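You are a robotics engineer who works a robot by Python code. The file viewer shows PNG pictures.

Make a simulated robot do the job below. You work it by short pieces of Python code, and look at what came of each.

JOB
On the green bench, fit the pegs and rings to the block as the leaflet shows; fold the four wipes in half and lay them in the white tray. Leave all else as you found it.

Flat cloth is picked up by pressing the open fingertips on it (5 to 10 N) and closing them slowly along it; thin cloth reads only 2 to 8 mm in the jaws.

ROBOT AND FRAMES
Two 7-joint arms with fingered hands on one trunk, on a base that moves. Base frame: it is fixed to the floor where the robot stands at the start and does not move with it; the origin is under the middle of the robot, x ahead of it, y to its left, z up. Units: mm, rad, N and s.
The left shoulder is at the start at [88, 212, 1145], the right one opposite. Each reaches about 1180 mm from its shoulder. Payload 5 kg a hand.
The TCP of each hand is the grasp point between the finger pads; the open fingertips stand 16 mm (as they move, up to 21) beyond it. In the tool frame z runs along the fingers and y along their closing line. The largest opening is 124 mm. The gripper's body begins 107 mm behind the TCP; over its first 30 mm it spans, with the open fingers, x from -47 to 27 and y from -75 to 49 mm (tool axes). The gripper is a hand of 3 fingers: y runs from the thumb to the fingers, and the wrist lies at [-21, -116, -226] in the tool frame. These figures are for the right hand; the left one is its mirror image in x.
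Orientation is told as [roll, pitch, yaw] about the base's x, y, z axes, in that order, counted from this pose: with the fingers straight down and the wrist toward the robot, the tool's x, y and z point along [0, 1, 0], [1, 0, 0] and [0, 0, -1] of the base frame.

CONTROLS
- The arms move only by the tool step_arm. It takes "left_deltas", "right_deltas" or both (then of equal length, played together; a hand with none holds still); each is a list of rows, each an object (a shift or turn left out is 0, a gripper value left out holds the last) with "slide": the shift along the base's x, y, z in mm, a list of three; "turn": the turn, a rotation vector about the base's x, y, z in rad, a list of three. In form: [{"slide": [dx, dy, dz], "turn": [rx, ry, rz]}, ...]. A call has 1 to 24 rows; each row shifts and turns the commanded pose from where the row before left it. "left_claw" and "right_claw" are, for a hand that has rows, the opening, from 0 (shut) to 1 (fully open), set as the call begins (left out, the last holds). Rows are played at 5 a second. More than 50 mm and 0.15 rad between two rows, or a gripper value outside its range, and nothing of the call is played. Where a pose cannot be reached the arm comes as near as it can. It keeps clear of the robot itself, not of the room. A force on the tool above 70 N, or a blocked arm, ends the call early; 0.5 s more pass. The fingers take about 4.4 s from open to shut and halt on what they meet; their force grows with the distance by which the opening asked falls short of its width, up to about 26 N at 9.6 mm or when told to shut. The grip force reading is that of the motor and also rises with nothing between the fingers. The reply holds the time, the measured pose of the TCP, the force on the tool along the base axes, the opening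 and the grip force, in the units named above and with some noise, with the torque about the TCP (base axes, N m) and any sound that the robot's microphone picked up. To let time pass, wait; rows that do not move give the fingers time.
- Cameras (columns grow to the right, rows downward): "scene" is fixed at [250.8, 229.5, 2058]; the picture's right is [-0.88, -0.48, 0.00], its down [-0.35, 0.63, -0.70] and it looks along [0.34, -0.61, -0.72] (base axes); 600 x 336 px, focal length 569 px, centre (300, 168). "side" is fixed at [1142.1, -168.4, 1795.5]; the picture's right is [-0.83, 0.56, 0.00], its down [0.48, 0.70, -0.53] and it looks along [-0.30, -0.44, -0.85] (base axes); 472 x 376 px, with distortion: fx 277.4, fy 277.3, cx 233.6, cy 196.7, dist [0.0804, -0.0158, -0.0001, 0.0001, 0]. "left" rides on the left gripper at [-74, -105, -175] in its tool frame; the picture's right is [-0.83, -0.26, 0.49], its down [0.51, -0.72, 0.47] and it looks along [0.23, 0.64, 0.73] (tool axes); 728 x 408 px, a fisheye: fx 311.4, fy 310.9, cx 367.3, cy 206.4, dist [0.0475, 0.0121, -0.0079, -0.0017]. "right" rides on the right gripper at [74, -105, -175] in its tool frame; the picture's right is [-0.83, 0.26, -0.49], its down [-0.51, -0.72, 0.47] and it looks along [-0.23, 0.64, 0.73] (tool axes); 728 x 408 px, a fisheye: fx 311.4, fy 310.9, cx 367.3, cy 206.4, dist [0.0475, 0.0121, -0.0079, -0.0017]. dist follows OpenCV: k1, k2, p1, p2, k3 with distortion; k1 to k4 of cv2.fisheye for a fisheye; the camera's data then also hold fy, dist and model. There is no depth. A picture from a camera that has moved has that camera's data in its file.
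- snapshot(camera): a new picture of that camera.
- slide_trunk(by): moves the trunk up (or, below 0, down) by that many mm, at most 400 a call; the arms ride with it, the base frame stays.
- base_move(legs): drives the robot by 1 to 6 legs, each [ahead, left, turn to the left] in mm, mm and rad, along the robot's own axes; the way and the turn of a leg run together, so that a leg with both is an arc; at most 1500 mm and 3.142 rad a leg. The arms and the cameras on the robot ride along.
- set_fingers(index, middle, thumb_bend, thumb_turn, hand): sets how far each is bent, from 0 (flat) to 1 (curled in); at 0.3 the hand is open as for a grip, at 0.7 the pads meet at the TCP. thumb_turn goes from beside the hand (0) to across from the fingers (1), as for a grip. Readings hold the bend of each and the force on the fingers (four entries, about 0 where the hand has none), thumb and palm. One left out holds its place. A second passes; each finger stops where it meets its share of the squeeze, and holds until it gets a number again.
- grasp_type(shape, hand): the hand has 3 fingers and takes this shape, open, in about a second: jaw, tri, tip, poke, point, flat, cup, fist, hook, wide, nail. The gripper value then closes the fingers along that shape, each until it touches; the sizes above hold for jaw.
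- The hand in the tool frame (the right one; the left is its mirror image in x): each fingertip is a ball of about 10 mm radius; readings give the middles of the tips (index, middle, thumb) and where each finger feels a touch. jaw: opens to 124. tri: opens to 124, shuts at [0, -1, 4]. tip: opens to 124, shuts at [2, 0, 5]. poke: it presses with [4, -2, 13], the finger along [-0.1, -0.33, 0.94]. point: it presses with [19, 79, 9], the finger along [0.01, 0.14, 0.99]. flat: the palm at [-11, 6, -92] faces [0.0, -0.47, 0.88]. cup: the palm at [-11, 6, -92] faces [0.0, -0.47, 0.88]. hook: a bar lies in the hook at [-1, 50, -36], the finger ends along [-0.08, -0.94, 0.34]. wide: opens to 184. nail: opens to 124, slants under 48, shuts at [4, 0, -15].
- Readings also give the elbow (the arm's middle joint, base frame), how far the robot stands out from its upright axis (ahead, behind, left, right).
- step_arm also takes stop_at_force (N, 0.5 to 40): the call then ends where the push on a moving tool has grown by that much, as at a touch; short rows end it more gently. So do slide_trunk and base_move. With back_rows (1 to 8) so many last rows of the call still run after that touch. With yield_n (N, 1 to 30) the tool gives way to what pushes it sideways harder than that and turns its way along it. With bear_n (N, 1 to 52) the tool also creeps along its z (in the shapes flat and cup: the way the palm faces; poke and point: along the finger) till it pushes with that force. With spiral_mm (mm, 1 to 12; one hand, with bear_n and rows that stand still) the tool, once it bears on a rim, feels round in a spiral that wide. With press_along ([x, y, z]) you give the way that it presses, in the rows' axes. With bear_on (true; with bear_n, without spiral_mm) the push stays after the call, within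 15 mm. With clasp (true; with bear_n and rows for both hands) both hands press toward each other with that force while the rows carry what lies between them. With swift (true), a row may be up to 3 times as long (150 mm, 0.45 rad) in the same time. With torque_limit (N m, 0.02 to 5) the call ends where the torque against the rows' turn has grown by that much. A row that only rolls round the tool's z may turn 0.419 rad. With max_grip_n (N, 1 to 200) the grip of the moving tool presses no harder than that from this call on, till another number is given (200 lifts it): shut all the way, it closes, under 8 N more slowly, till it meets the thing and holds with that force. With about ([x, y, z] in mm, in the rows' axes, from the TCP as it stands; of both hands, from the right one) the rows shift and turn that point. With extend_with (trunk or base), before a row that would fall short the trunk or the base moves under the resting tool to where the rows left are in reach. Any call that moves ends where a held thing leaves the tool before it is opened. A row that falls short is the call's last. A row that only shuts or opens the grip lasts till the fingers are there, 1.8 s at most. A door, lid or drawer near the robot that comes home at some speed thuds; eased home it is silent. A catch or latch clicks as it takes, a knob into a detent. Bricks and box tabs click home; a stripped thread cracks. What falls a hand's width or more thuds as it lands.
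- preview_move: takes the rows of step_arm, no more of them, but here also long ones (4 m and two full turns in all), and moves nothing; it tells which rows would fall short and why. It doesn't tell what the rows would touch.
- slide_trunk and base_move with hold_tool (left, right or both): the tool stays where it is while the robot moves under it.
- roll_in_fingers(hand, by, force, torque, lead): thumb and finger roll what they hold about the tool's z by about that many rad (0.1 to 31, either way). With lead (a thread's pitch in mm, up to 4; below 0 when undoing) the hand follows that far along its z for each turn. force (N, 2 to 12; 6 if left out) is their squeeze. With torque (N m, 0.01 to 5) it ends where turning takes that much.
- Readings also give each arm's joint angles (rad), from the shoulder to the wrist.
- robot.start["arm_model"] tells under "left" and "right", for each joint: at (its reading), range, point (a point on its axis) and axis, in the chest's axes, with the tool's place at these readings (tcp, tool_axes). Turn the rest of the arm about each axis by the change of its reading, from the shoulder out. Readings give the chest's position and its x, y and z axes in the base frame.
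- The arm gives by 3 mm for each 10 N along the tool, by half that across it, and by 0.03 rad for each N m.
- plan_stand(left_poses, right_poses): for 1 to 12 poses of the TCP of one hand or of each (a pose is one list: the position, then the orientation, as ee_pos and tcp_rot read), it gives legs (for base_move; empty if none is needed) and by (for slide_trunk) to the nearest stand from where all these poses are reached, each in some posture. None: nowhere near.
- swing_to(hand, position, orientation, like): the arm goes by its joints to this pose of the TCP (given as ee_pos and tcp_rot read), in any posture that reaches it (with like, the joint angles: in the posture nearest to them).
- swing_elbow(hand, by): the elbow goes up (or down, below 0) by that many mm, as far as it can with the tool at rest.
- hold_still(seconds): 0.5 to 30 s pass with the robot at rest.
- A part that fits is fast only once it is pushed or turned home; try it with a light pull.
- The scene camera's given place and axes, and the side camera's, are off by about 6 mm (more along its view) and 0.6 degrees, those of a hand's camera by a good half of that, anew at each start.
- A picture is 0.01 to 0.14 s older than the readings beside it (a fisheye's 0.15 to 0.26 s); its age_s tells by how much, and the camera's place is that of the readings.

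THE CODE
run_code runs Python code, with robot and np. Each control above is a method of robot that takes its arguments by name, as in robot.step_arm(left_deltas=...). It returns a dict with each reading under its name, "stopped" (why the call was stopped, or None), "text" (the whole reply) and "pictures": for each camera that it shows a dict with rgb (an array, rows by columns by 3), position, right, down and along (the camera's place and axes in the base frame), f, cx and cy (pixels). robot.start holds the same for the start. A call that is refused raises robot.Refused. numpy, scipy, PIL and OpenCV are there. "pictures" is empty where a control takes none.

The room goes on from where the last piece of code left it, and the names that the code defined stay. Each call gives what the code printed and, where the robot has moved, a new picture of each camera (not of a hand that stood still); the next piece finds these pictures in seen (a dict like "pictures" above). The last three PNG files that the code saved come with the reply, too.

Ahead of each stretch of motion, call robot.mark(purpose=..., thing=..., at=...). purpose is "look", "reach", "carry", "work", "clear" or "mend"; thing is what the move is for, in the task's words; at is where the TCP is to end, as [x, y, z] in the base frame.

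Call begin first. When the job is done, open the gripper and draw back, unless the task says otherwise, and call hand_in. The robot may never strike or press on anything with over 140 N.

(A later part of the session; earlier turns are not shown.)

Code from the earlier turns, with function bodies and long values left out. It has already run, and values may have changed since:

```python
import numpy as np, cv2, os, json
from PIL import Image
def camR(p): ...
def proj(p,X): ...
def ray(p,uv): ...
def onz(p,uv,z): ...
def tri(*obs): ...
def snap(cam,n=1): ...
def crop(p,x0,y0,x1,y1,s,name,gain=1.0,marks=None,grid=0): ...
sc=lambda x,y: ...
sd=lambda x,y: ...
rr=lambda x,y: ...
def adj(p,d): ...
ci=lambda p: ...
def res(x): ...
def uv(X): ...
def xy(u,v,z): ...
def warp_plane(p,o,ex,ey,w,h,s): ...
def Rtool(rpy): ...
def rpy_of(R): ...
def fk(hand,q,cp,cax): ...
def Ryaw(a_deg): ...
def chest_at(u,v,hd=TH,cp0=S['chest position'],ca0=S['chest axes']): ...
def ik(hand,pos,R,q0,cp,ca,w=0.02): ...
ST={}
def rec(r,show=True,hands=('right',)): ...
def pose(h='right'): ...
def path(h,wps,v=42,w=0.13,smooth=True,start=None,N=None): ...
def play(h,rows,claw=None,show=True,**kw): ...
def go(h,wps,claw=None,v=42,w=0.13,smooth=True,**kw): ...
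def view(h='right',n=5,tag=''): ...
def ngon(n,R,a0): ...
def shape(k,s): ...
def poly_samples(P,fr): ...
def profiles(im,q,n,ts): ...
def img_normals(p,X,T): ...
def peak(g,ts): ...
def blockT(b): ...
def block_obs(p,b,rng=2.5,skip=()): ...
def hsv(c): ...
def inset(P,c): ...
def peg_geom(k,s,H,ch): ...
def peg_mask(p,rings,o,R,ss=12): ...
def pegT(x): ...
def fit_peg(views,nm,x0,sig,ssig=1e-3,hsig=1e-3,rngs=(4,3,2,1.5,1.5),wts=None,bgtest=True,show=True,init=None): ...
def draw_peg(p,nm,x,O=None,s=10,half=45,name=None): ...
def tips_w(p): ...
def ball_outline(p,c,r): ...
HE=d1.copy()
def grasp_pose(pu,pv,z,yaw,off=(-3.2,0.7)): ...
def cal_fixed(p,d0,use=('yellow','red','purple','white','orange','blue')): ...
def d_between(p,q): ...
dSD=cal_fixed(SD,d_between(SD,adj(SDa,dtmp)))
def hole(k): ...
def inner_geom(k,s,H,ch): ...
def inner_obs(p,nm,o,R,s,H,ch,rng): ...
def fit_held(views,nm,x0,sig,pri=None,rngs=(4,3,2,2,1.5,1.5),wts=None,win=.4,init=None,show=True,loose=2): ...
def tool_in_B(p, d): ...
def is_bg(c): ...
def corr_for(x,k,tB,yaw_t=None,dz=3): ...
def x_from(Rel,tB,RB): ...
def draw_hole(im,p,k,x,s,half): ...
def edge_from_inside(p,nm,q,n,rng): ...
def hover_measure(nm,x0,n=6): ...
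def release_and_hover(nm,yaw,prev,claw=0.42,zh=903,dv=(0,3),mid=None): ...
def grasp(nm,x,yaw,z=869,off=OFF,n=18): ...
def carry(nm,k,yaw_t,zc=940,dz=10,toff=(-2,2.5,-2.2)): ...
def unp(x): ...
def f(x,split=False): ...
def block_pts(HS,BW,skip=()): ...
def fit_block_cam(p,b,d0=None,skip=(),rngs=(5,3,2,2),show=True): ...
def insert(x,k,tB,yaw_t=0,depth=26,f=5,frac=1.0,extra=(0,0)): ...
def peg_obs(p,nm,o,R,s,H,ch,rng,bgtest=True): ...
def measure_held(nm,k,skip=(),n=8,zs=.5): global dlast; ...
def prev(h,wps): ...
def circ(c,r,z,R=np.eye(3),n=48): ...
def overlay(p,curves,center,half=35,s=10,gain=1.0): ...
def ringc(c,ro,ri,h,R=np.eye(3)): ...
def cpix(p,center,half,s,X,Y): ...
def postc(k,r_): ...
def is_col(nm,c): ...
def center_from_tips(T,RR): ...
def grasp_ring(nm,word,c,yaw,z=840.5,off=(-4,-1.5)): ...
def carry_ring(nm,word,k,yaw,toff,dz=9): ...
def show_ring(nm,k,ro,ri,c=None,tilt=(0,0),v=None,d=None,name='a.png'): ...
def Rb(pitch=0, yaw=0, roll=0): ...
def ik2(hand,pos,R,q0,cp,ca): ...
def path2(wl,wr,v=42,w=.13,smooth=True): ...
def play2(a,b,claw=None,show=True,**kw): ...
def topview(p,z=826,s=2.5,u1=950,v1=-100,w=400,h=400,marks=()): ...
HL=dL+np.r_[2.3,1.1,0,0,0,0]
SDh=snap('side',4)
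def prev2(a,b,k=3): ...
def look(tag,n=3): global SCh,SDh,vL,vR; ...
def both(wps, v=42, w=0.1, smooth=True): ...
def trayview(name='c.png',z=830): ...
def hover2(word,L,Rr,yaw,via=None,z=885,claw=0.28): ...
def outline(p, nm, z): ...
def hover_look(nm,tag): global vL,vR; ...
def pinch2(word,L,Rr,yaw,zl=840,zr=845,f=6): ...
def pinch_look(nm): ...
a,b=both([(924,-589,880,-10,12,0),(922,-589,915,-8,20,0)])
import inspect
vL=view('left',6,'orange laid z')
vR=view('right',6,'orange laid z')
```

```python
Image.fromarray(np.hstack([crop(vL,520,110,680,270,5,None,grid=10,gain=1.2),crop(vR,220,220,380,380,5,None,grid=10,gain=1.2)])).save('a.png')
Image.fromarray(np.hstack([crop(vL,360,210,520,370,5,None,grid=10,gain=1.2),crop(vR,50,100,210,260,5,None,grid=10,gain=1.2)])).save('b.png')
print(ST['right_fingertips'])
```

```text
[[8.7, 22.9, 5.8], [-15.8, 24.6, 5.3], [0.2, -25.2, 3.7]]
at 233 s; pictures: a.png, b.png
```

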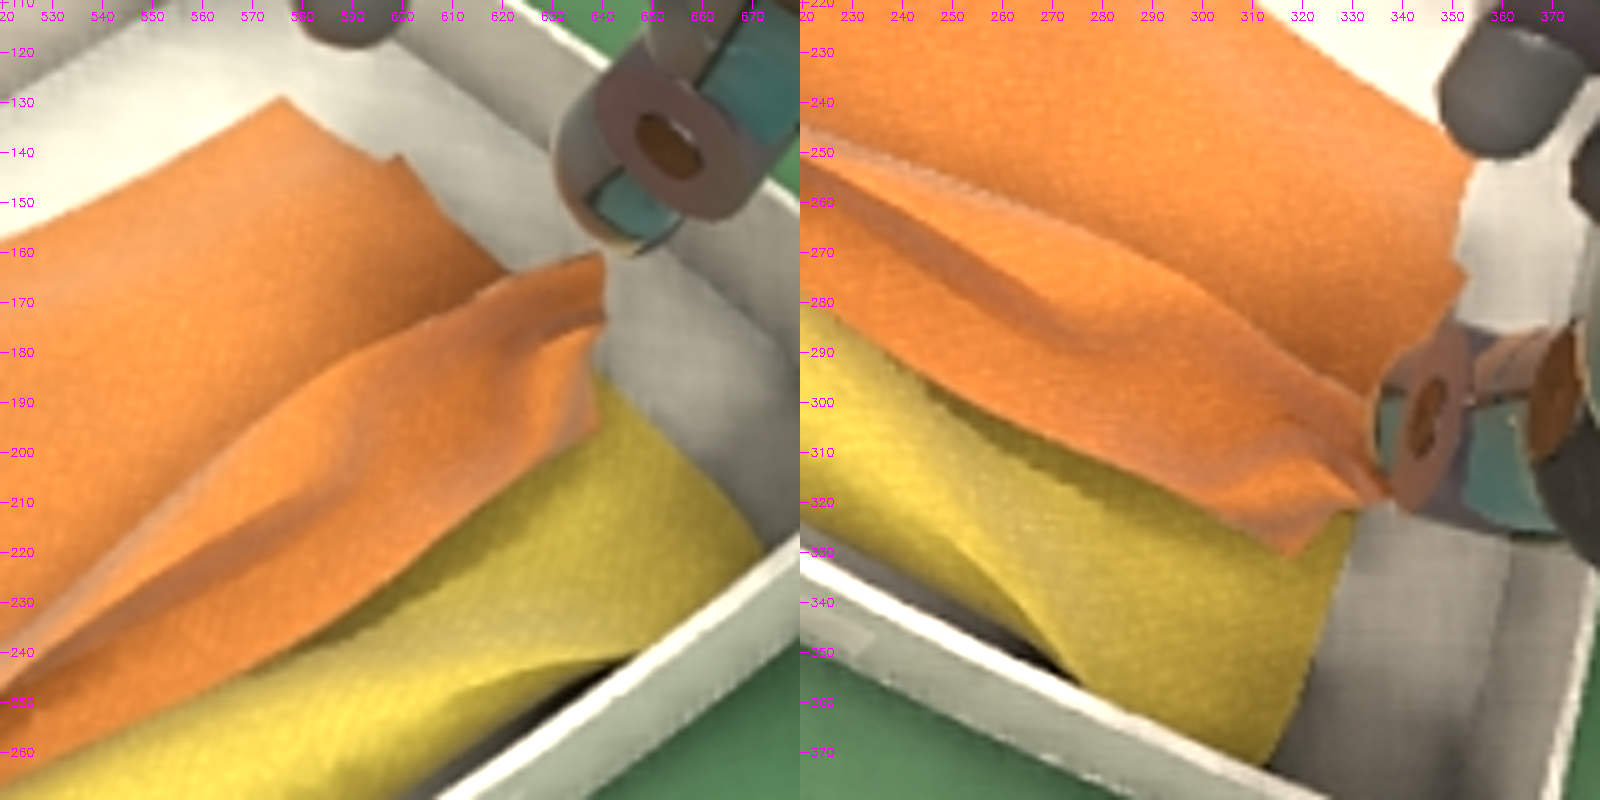

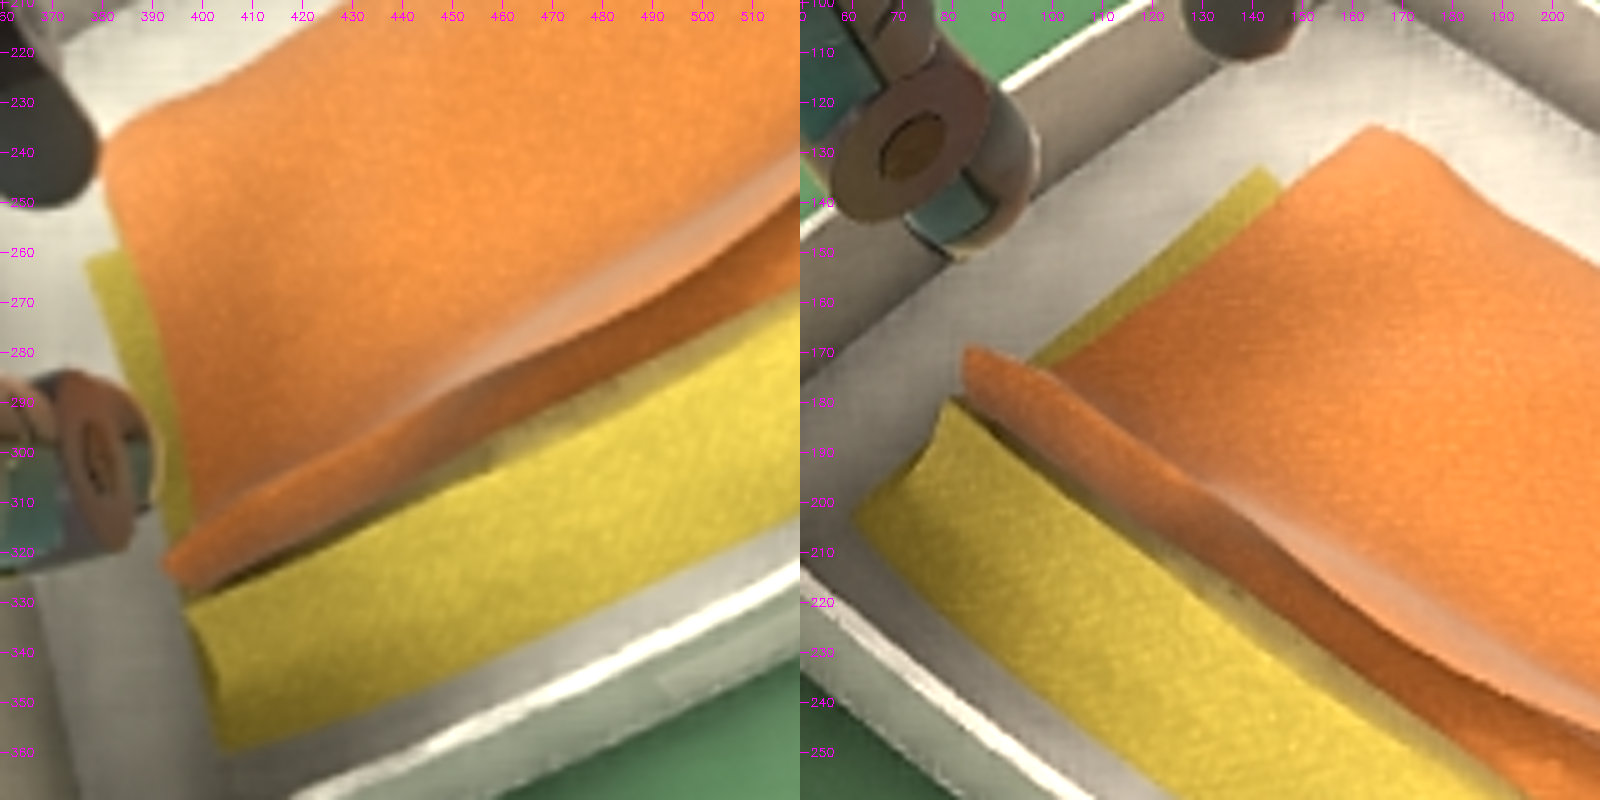

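```python
AL,AR=adj(vL,HL),adj(vR,HE)
for nm,l,r_ in [('or R low',(639,195),(317.5,331)),('or R mid',(640,174),(329,320)),('or R top',(640,161),(338,318)),('or R ridge',(590,179),(285,270)),('or L top',(392,322),(82,169)),('or L low',(399,329),(83,176)),('ye L top',(396,331),(79,179)),('ye L low',(404,360),(61,202)),('or top cornerR',(576,128.5),(355,251)),('or bottom cornerR',(600,140.5),(353,274)),('or top cornerL',(379,239),(164,124)),('ye cornerL',(376.5,261),(142,133))]:
    X,e=tri((AL,l),(AR,r_)); print(nm,np.round(uv(X),1),e)
```

```text
or R low [ 908.  -706.9  822.9] [0.3, 0.3]
or R mid [ 907.6 -703.4  853.5] [0.1, 0.1]
or R top [ 910.7 -707.4  861.3] [1.8, 1.8]
or R ridge [ 909.2 -650.4  887.3] [0.6, 0.6]
or L top [ 908.2 -467.6  851.9] [2.2, 2.2]
or L low [ 904.9 -469.3  845.4] [4.1, 4.1]
ye L top [ 905.9 -463.5  838.2] [2.4, 2.4]
ye L low [ 884.9 -457.6  822.8] [3.0, 3.0]
or top cornerR [1021.5 -723.9  812.8] [0.3, 0.3]
or bottom cornerR [ 983.7 -725.5  821.2] [0.6, 0.6]
or top cornerL [1026.  -466.   821.7] [2.2, 2.2]
ye cornerL [1003.5 -454.   816. ] [1.9, 1.9]
at 233 s; pictures: none, as the robot has not moved
```

```python
S=adj(SDh,dSD)
for px in [(184.8,219.3),(190.4,216.8)]:
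    d=ray(S,px)[0]; o=np.array(S['position']); ou,du=uv(o),uv(o+d)-uv(o)
    for vv in (-460,-466,-472):
        t=(vv-ou[1])/du[1]; print(px,vv,np.round(ou+t*du,1))
SD=snap('side',8); SC=snap('scene',8)
Image.fromarray(np.hstack([topview(adj(vL,HL),z=826,u1=1050,v1=-440,w=300,h=190,s=2.7),topview(adj(vR,HE),z=829,u1=1050,v1=-440,w=300,h=190,s=2.7)])).save('a.png')
t=topview(adj(vR,HE),z=829,u1=1050,v1=-440,w=300,h=190,s=5).astype(np.float32)
g=t[...,0]; g=cv2.GaussianBlur(g,(0,0),4); 
t2=topview(adj(vL,HL),z=826,u1=1050,v1=-440,w=300,h=190,s=5).astype(np.float32)
b=cv2.GaussianBlur(t2[...,2],(0,0),3); b2=cv2.GaussianBlur(t[...,2],(0,0),3)
Image.fromarray(np.vstack([np.clip((b-45)*6,0,255)[:520],np.clip((b2-45)*6,0,255)[:520]]).astype(np.uint8)).save('b.png')
```

```text
(184.8, 219.3) -460 [1132.8 -460.   879.5]
(184.8, 219.3) -466 [1132.6 -466.   868.9]
(184.8, 219.3) -472 [1132.4 -472.   858.3]
(190.4, 216.8) -460 [1110.5 -460.   882.1]
(190.4, 216.8) -466 [1110.  -466.   871.5]
(190.4, 216.8) -472 [1109.6 -472.   860.9]
at 233 s; pictures: a.png, b.png
```

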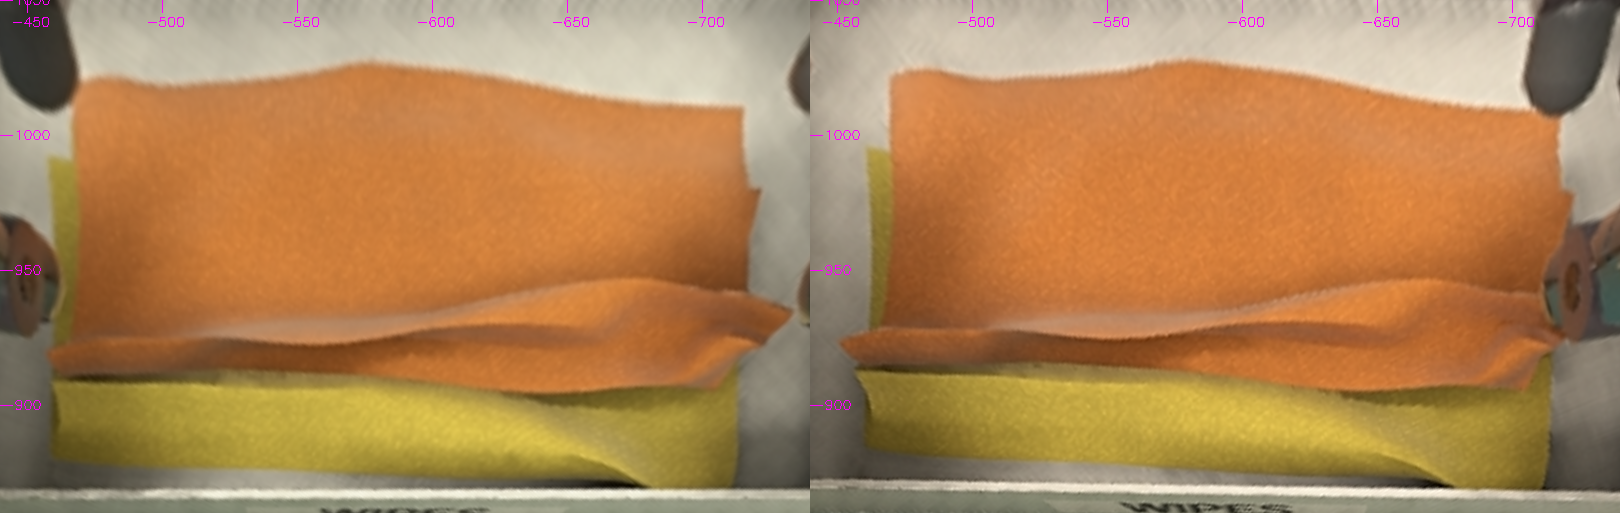

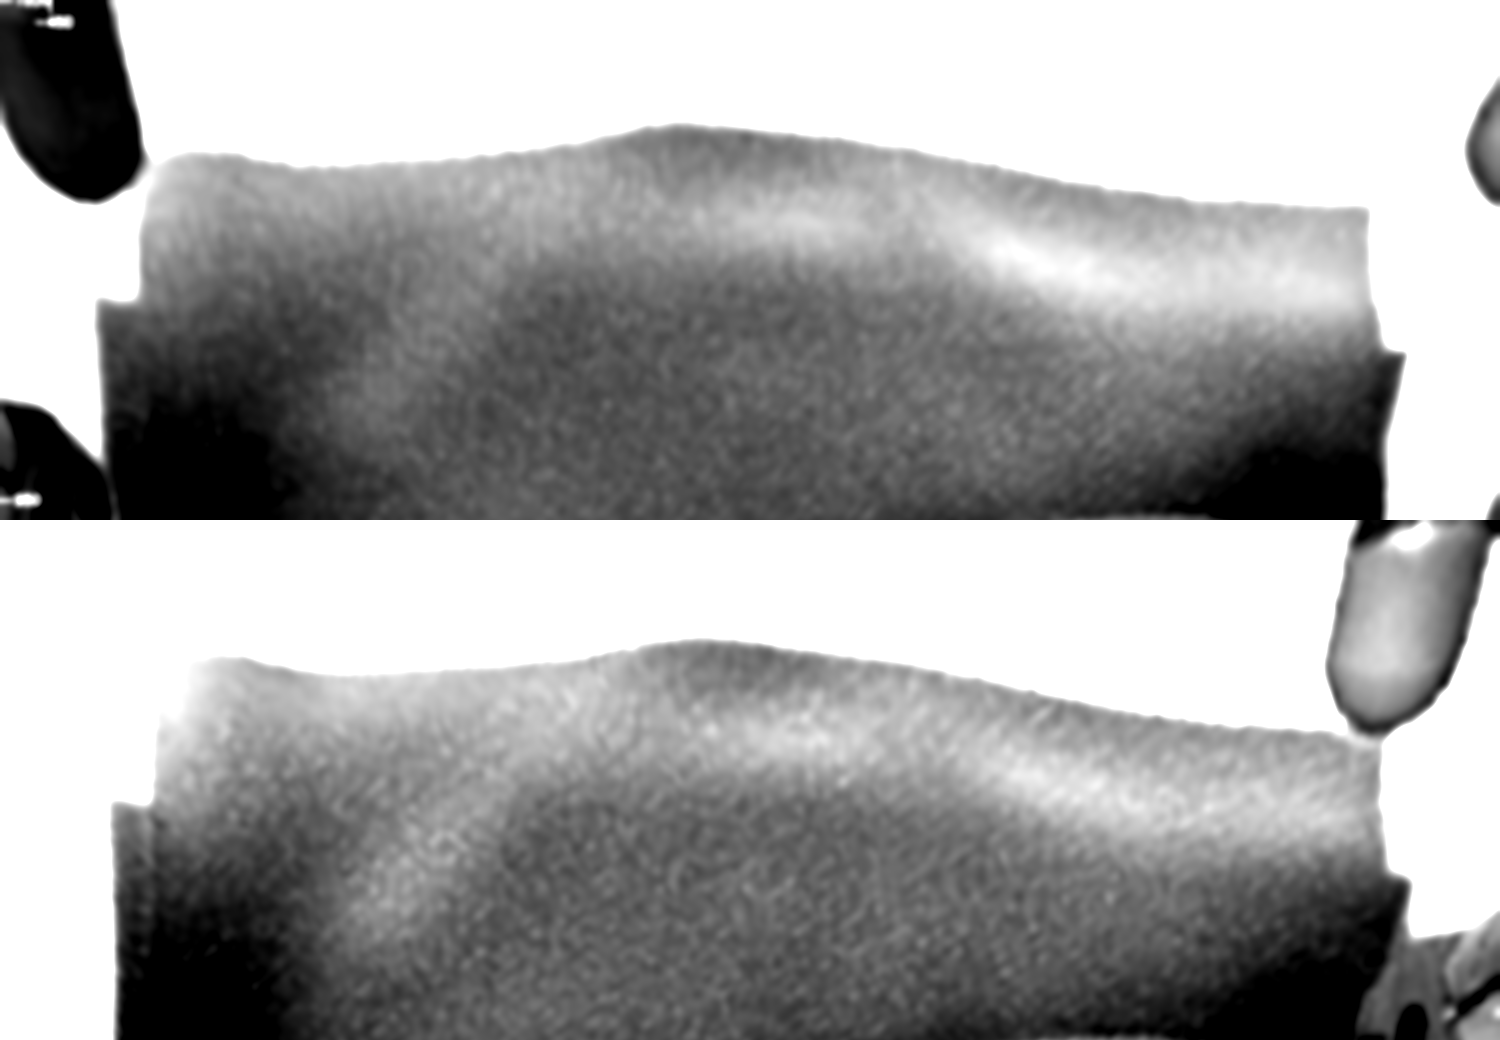

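```python
robot.mark(purpose='work',thing='orange wipe',at=list(xy(915,-690,852)))
r=go('right',[(xy(975,-691,895),Rb(-8)),(xy(986,-690,866),Rb(-8),18)],v=30,show=False)
r=go('right',[(xy(984,-690,854),Rb(-8)),(xy(978,-690,850.5),Rb(-8)),(xy(952,-690,850.5),Rb(-8))],v=6,smooth=False,stop_at_force=4)
print(r['right_finger_forces'] if 'right_finger_forces' in r else [k for k in r if 'right' in k])
look('orange stroke1',3); trayview()
```

```text
t 237.1 stopped None
  right uvz [ 951.3 -690.2  851.1] rpy [ 0.2 -7.8 -0.2] F [0.8, -0.5, 3.6] w 27.9 g 0.2 elb [ 422. -927. 1109.]
['right_ee_pos', 'right_tcp_rot', 'right_contact_force', 'right_ft_torque', 'right_width', 'right_grip_force', 'right_shape', 'right_bend', 'right_finger forces', 'right_fingertips', 'right_joint angles', 'right_elbow', "right joints allow a turn about the tool's z of"]
at 237 s; pictures: scene, right, side, a.png, b.png, c.png
```

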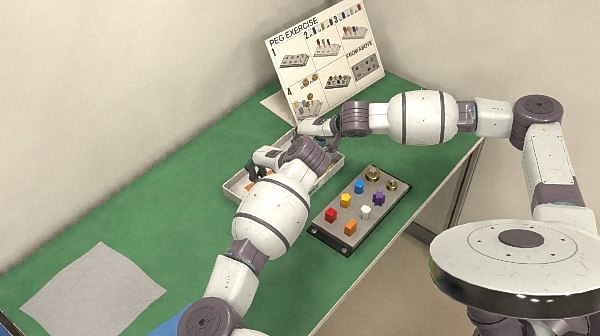

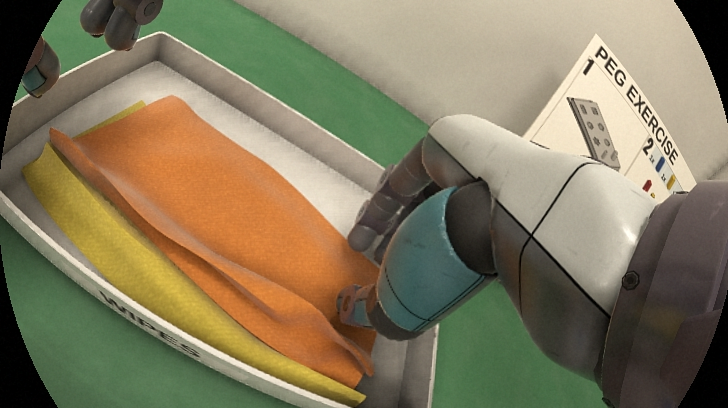

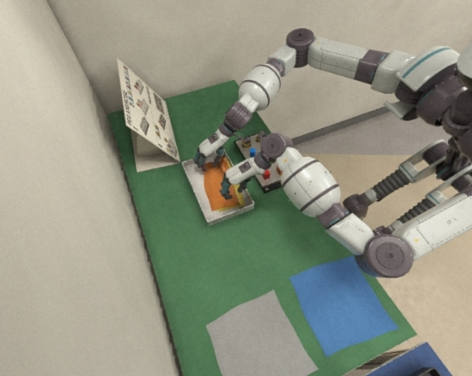

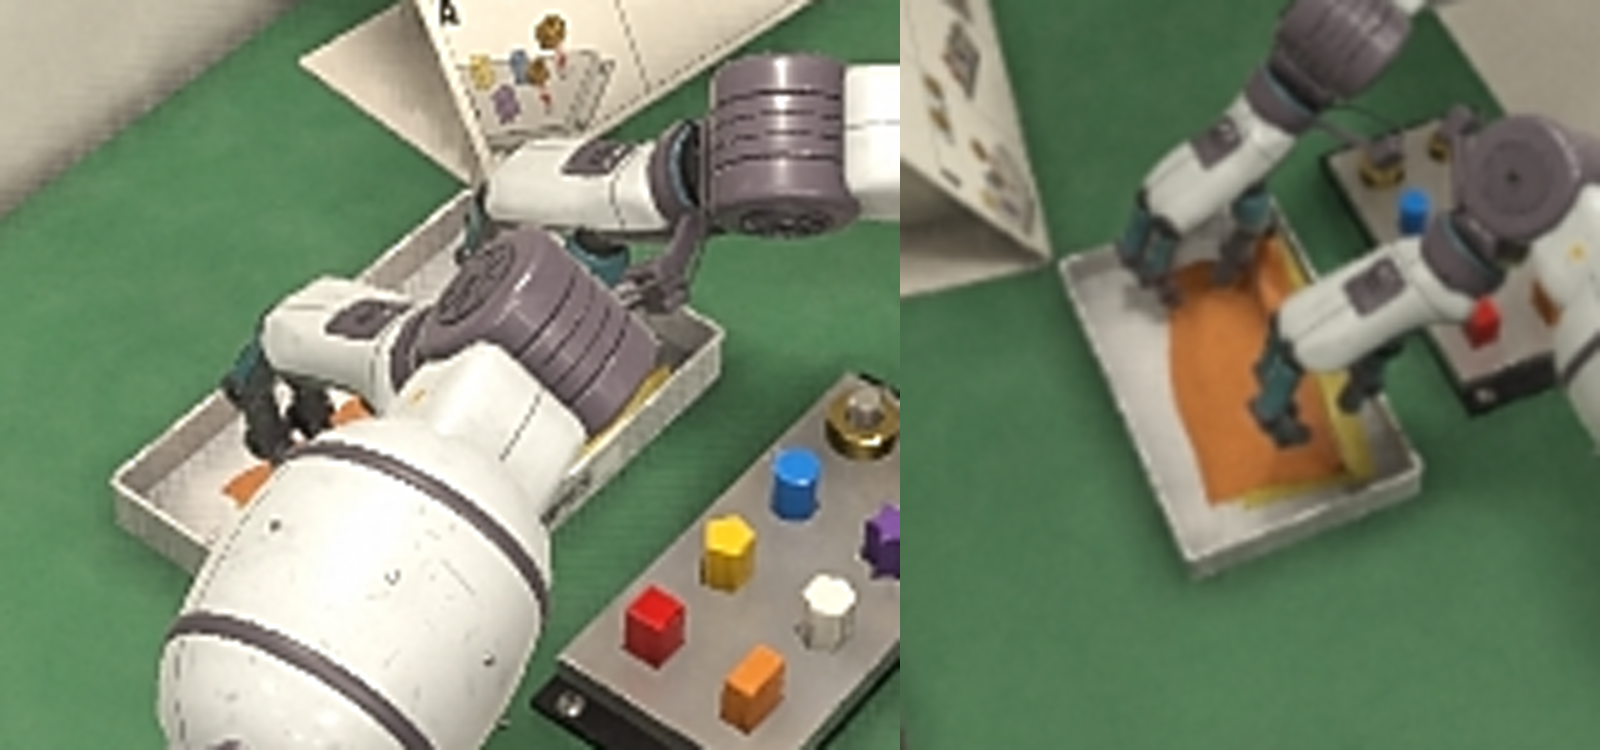

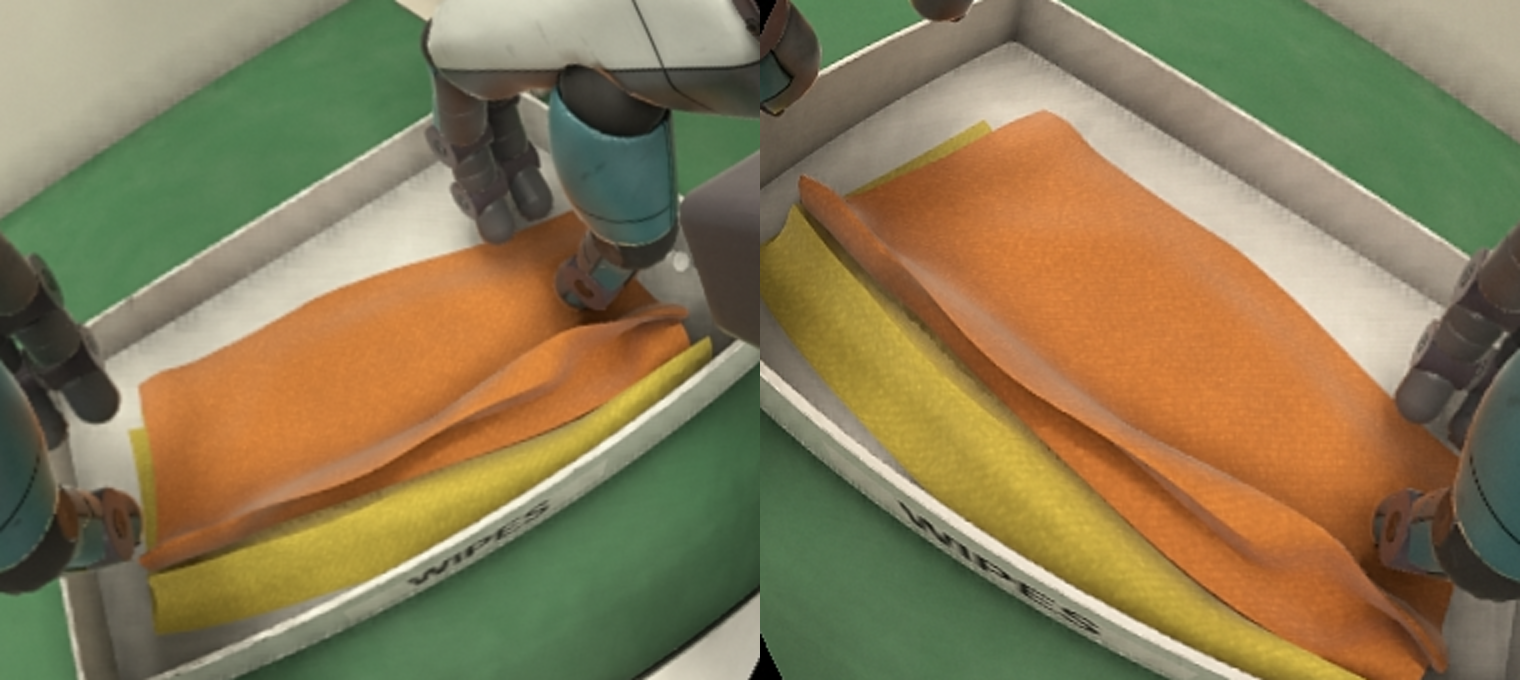

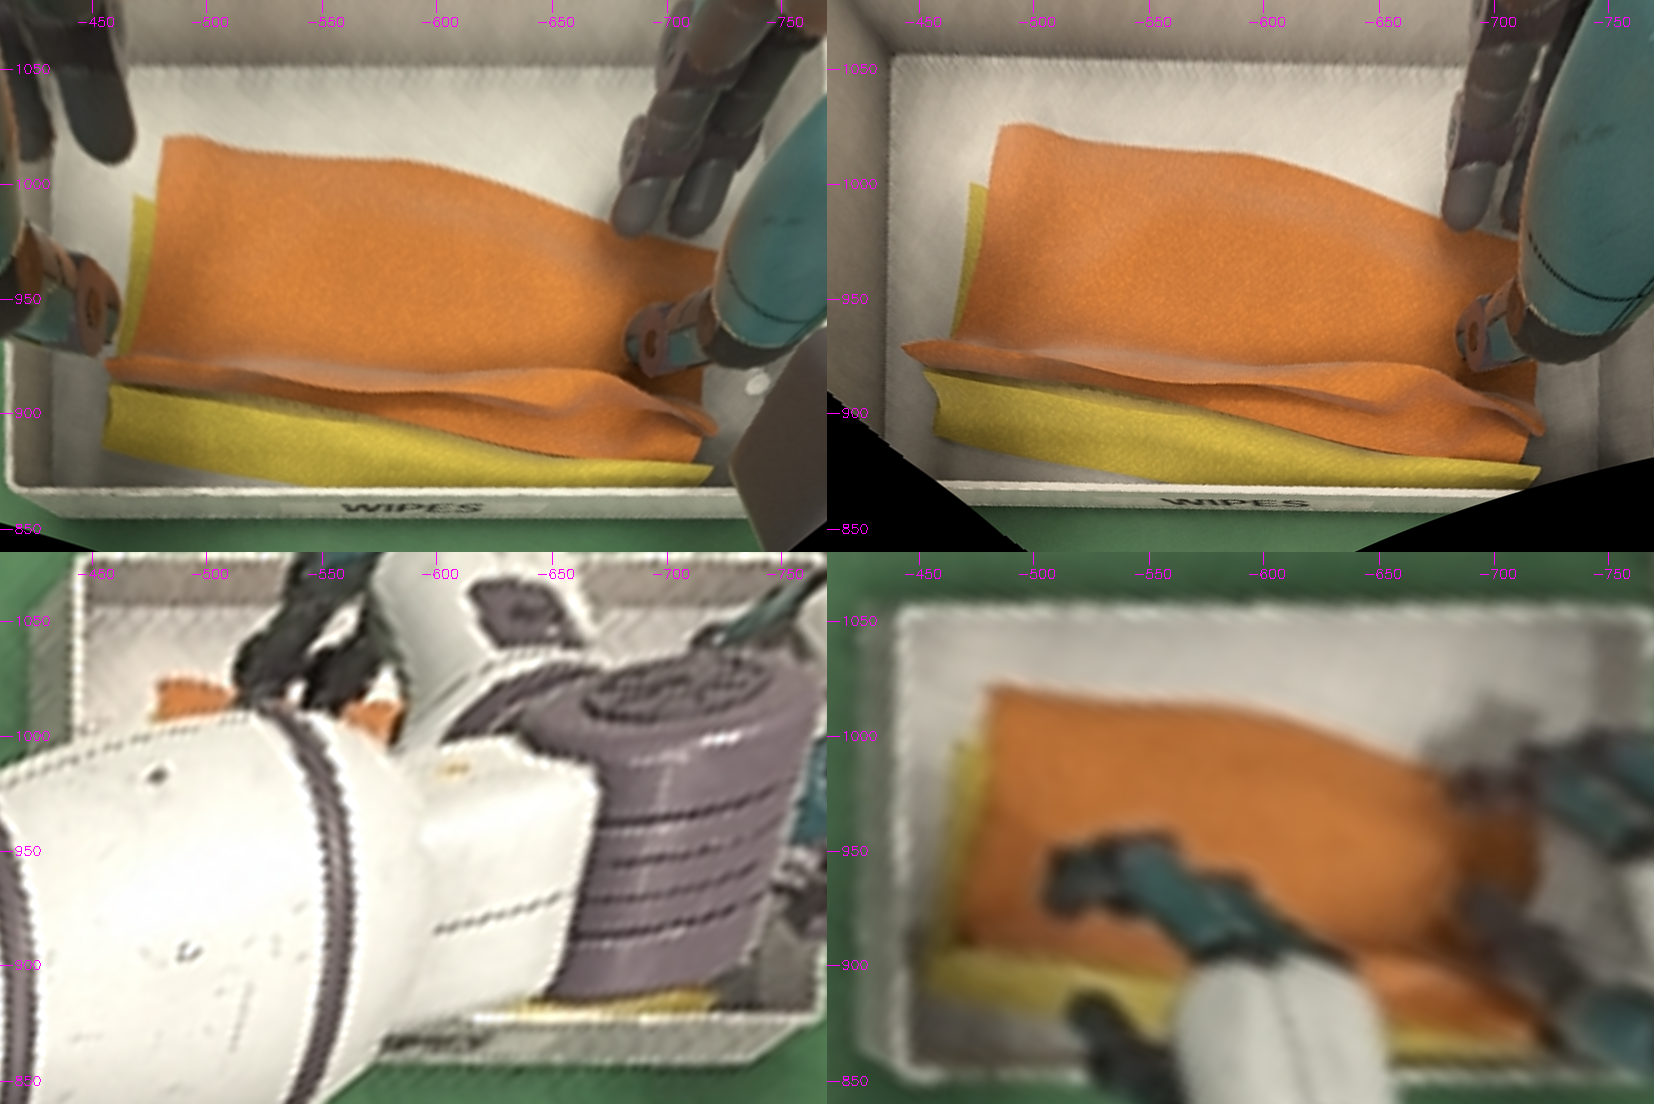

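```python
robot.mark(purpose='mend',thing='orange wipe',at=list(xy(994,-690,851)))
r=go('right',[(xy(994,-689,851),Rb(-8))],v=6,smooth=False,stop_at_force=5)
print(r['right_finger forces'])
look('orange back',3); trayview()
```

```text
t 239.3 stopped None
  right uvz [ 993.9 -688.6  851.2] rpy [-0.2 -7.6  0.4] F [-0.7, 0.0, 3.5] w 27.9 g 0.0 elb [ 455. -906. 1108.]
[0.0, 0.0, 0.1, 0.0, 0.0, 0.1]
at 239 s; pictures: scene, right, side, a.png, b.png, c.png
```

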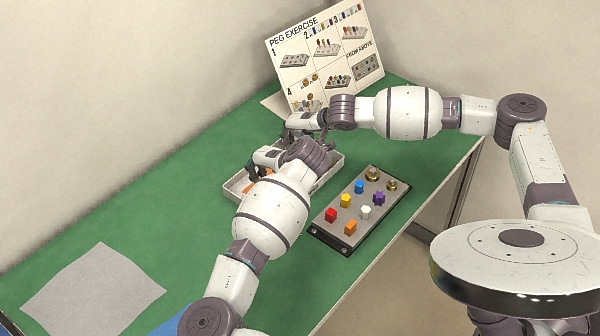

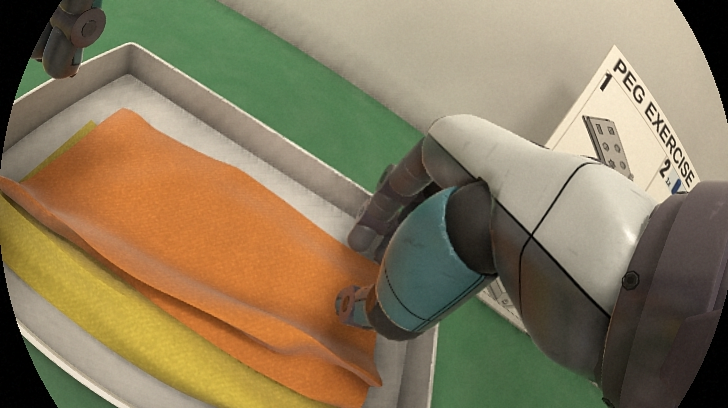

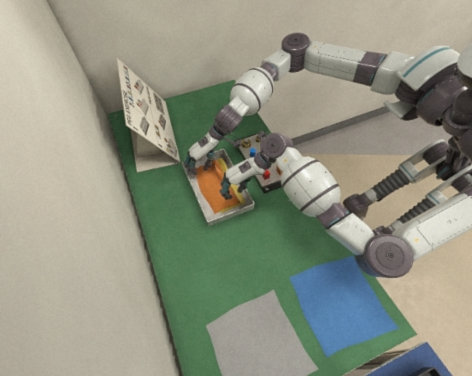

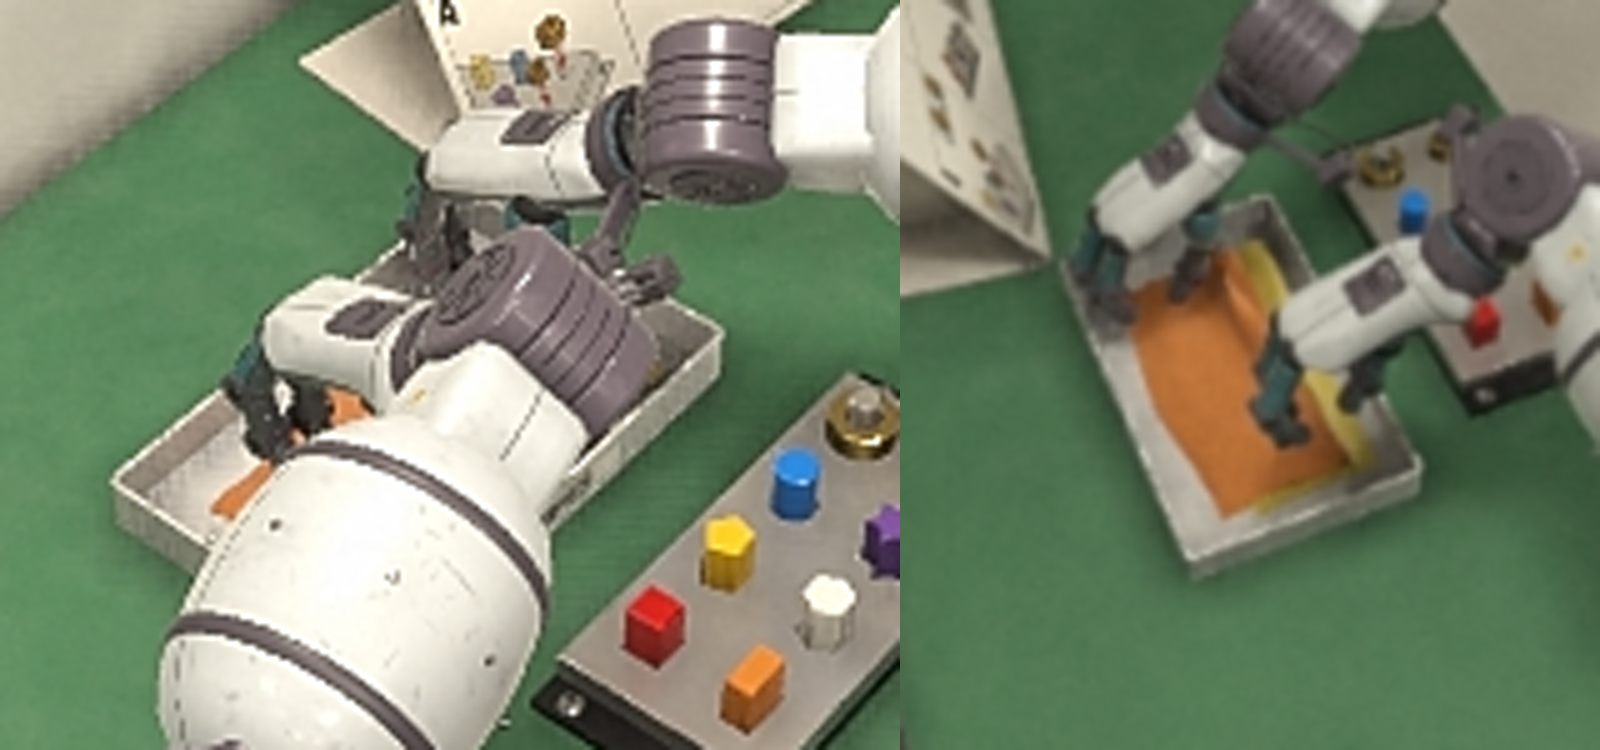

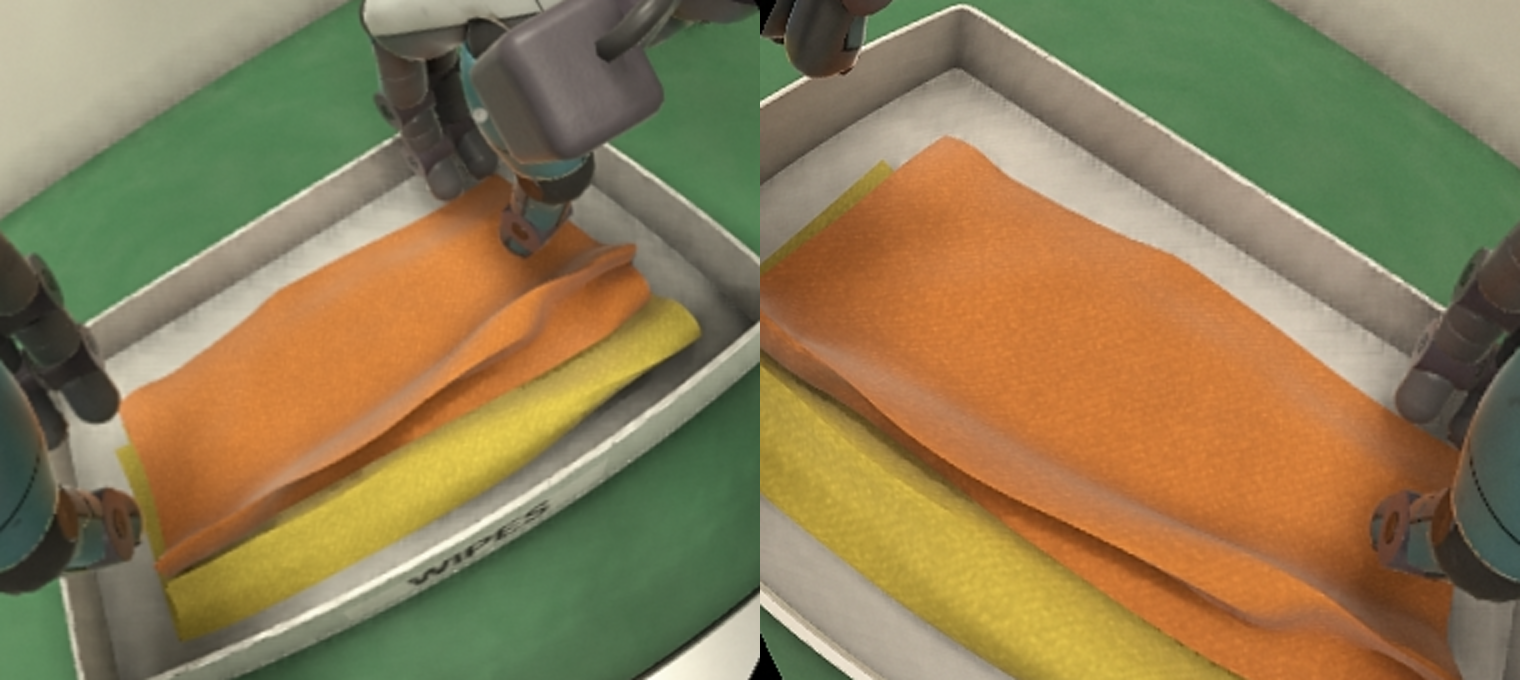

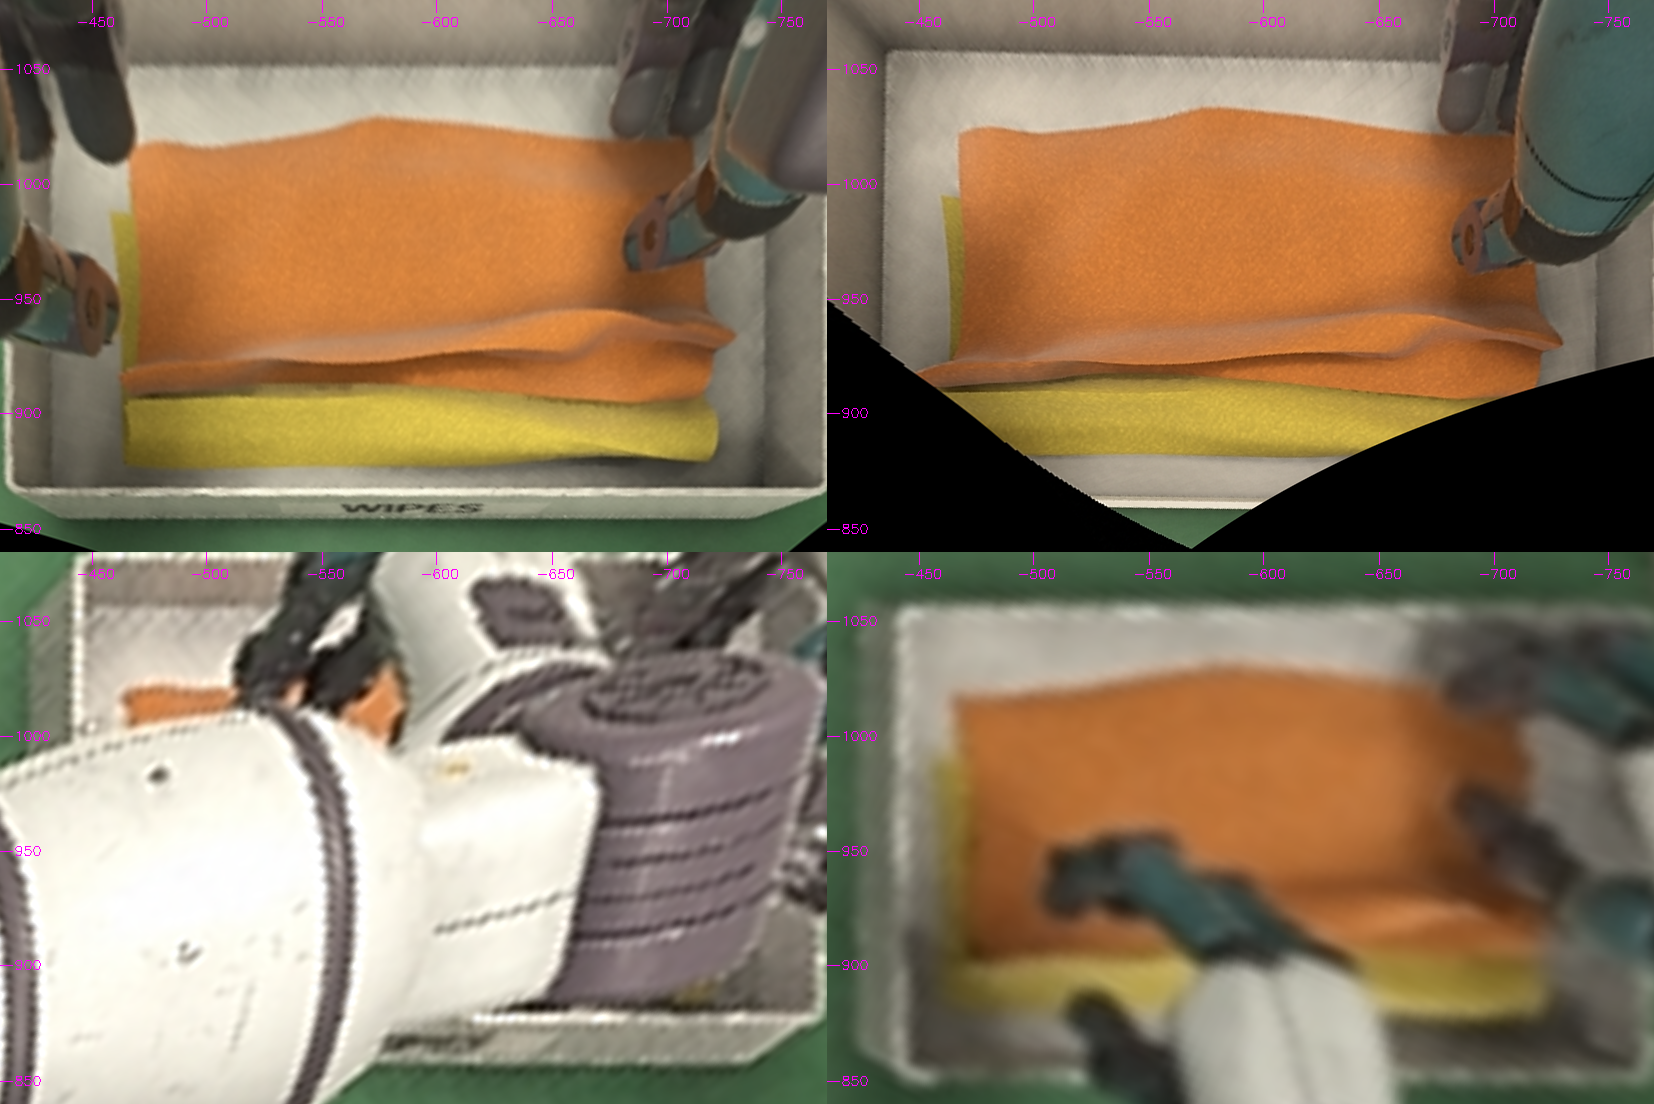

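```python
robot.mark(purpose='work',thing='orange wipe',at=list(xy(975,-689,853.5)))
r=go('right',[(xy(994,-689,853.6),Rb(-8))],v=6,smooth=False,show=True)
r=go('right',[(xy(977,-689,853.6),Rb(-8))],v=5,smooth=False,stop_at_force=2.5)
look('orange stroke2',3); trayview()
```

```text
t 240.0 stopped None
  right uvz [ 994.7 -690.   852.3] rpy [-0.3 -8.3 -0.1] F [-0.1, 0.0, 0.8] w 27.6 g 0.0 elb [ 453. -907. 1108.]
t 241.3 stopped None
  right uvz [ 976.5 -688.7  853.1] rpy [ 0.  -8.1 -0.1] F [-0.1, -0.1, 0.2] w 28.2 g 0.1 elb [ 441. -916. 1108.]
at 241 s; pictures: scene, right, side, a.png, b.png, c.png
```

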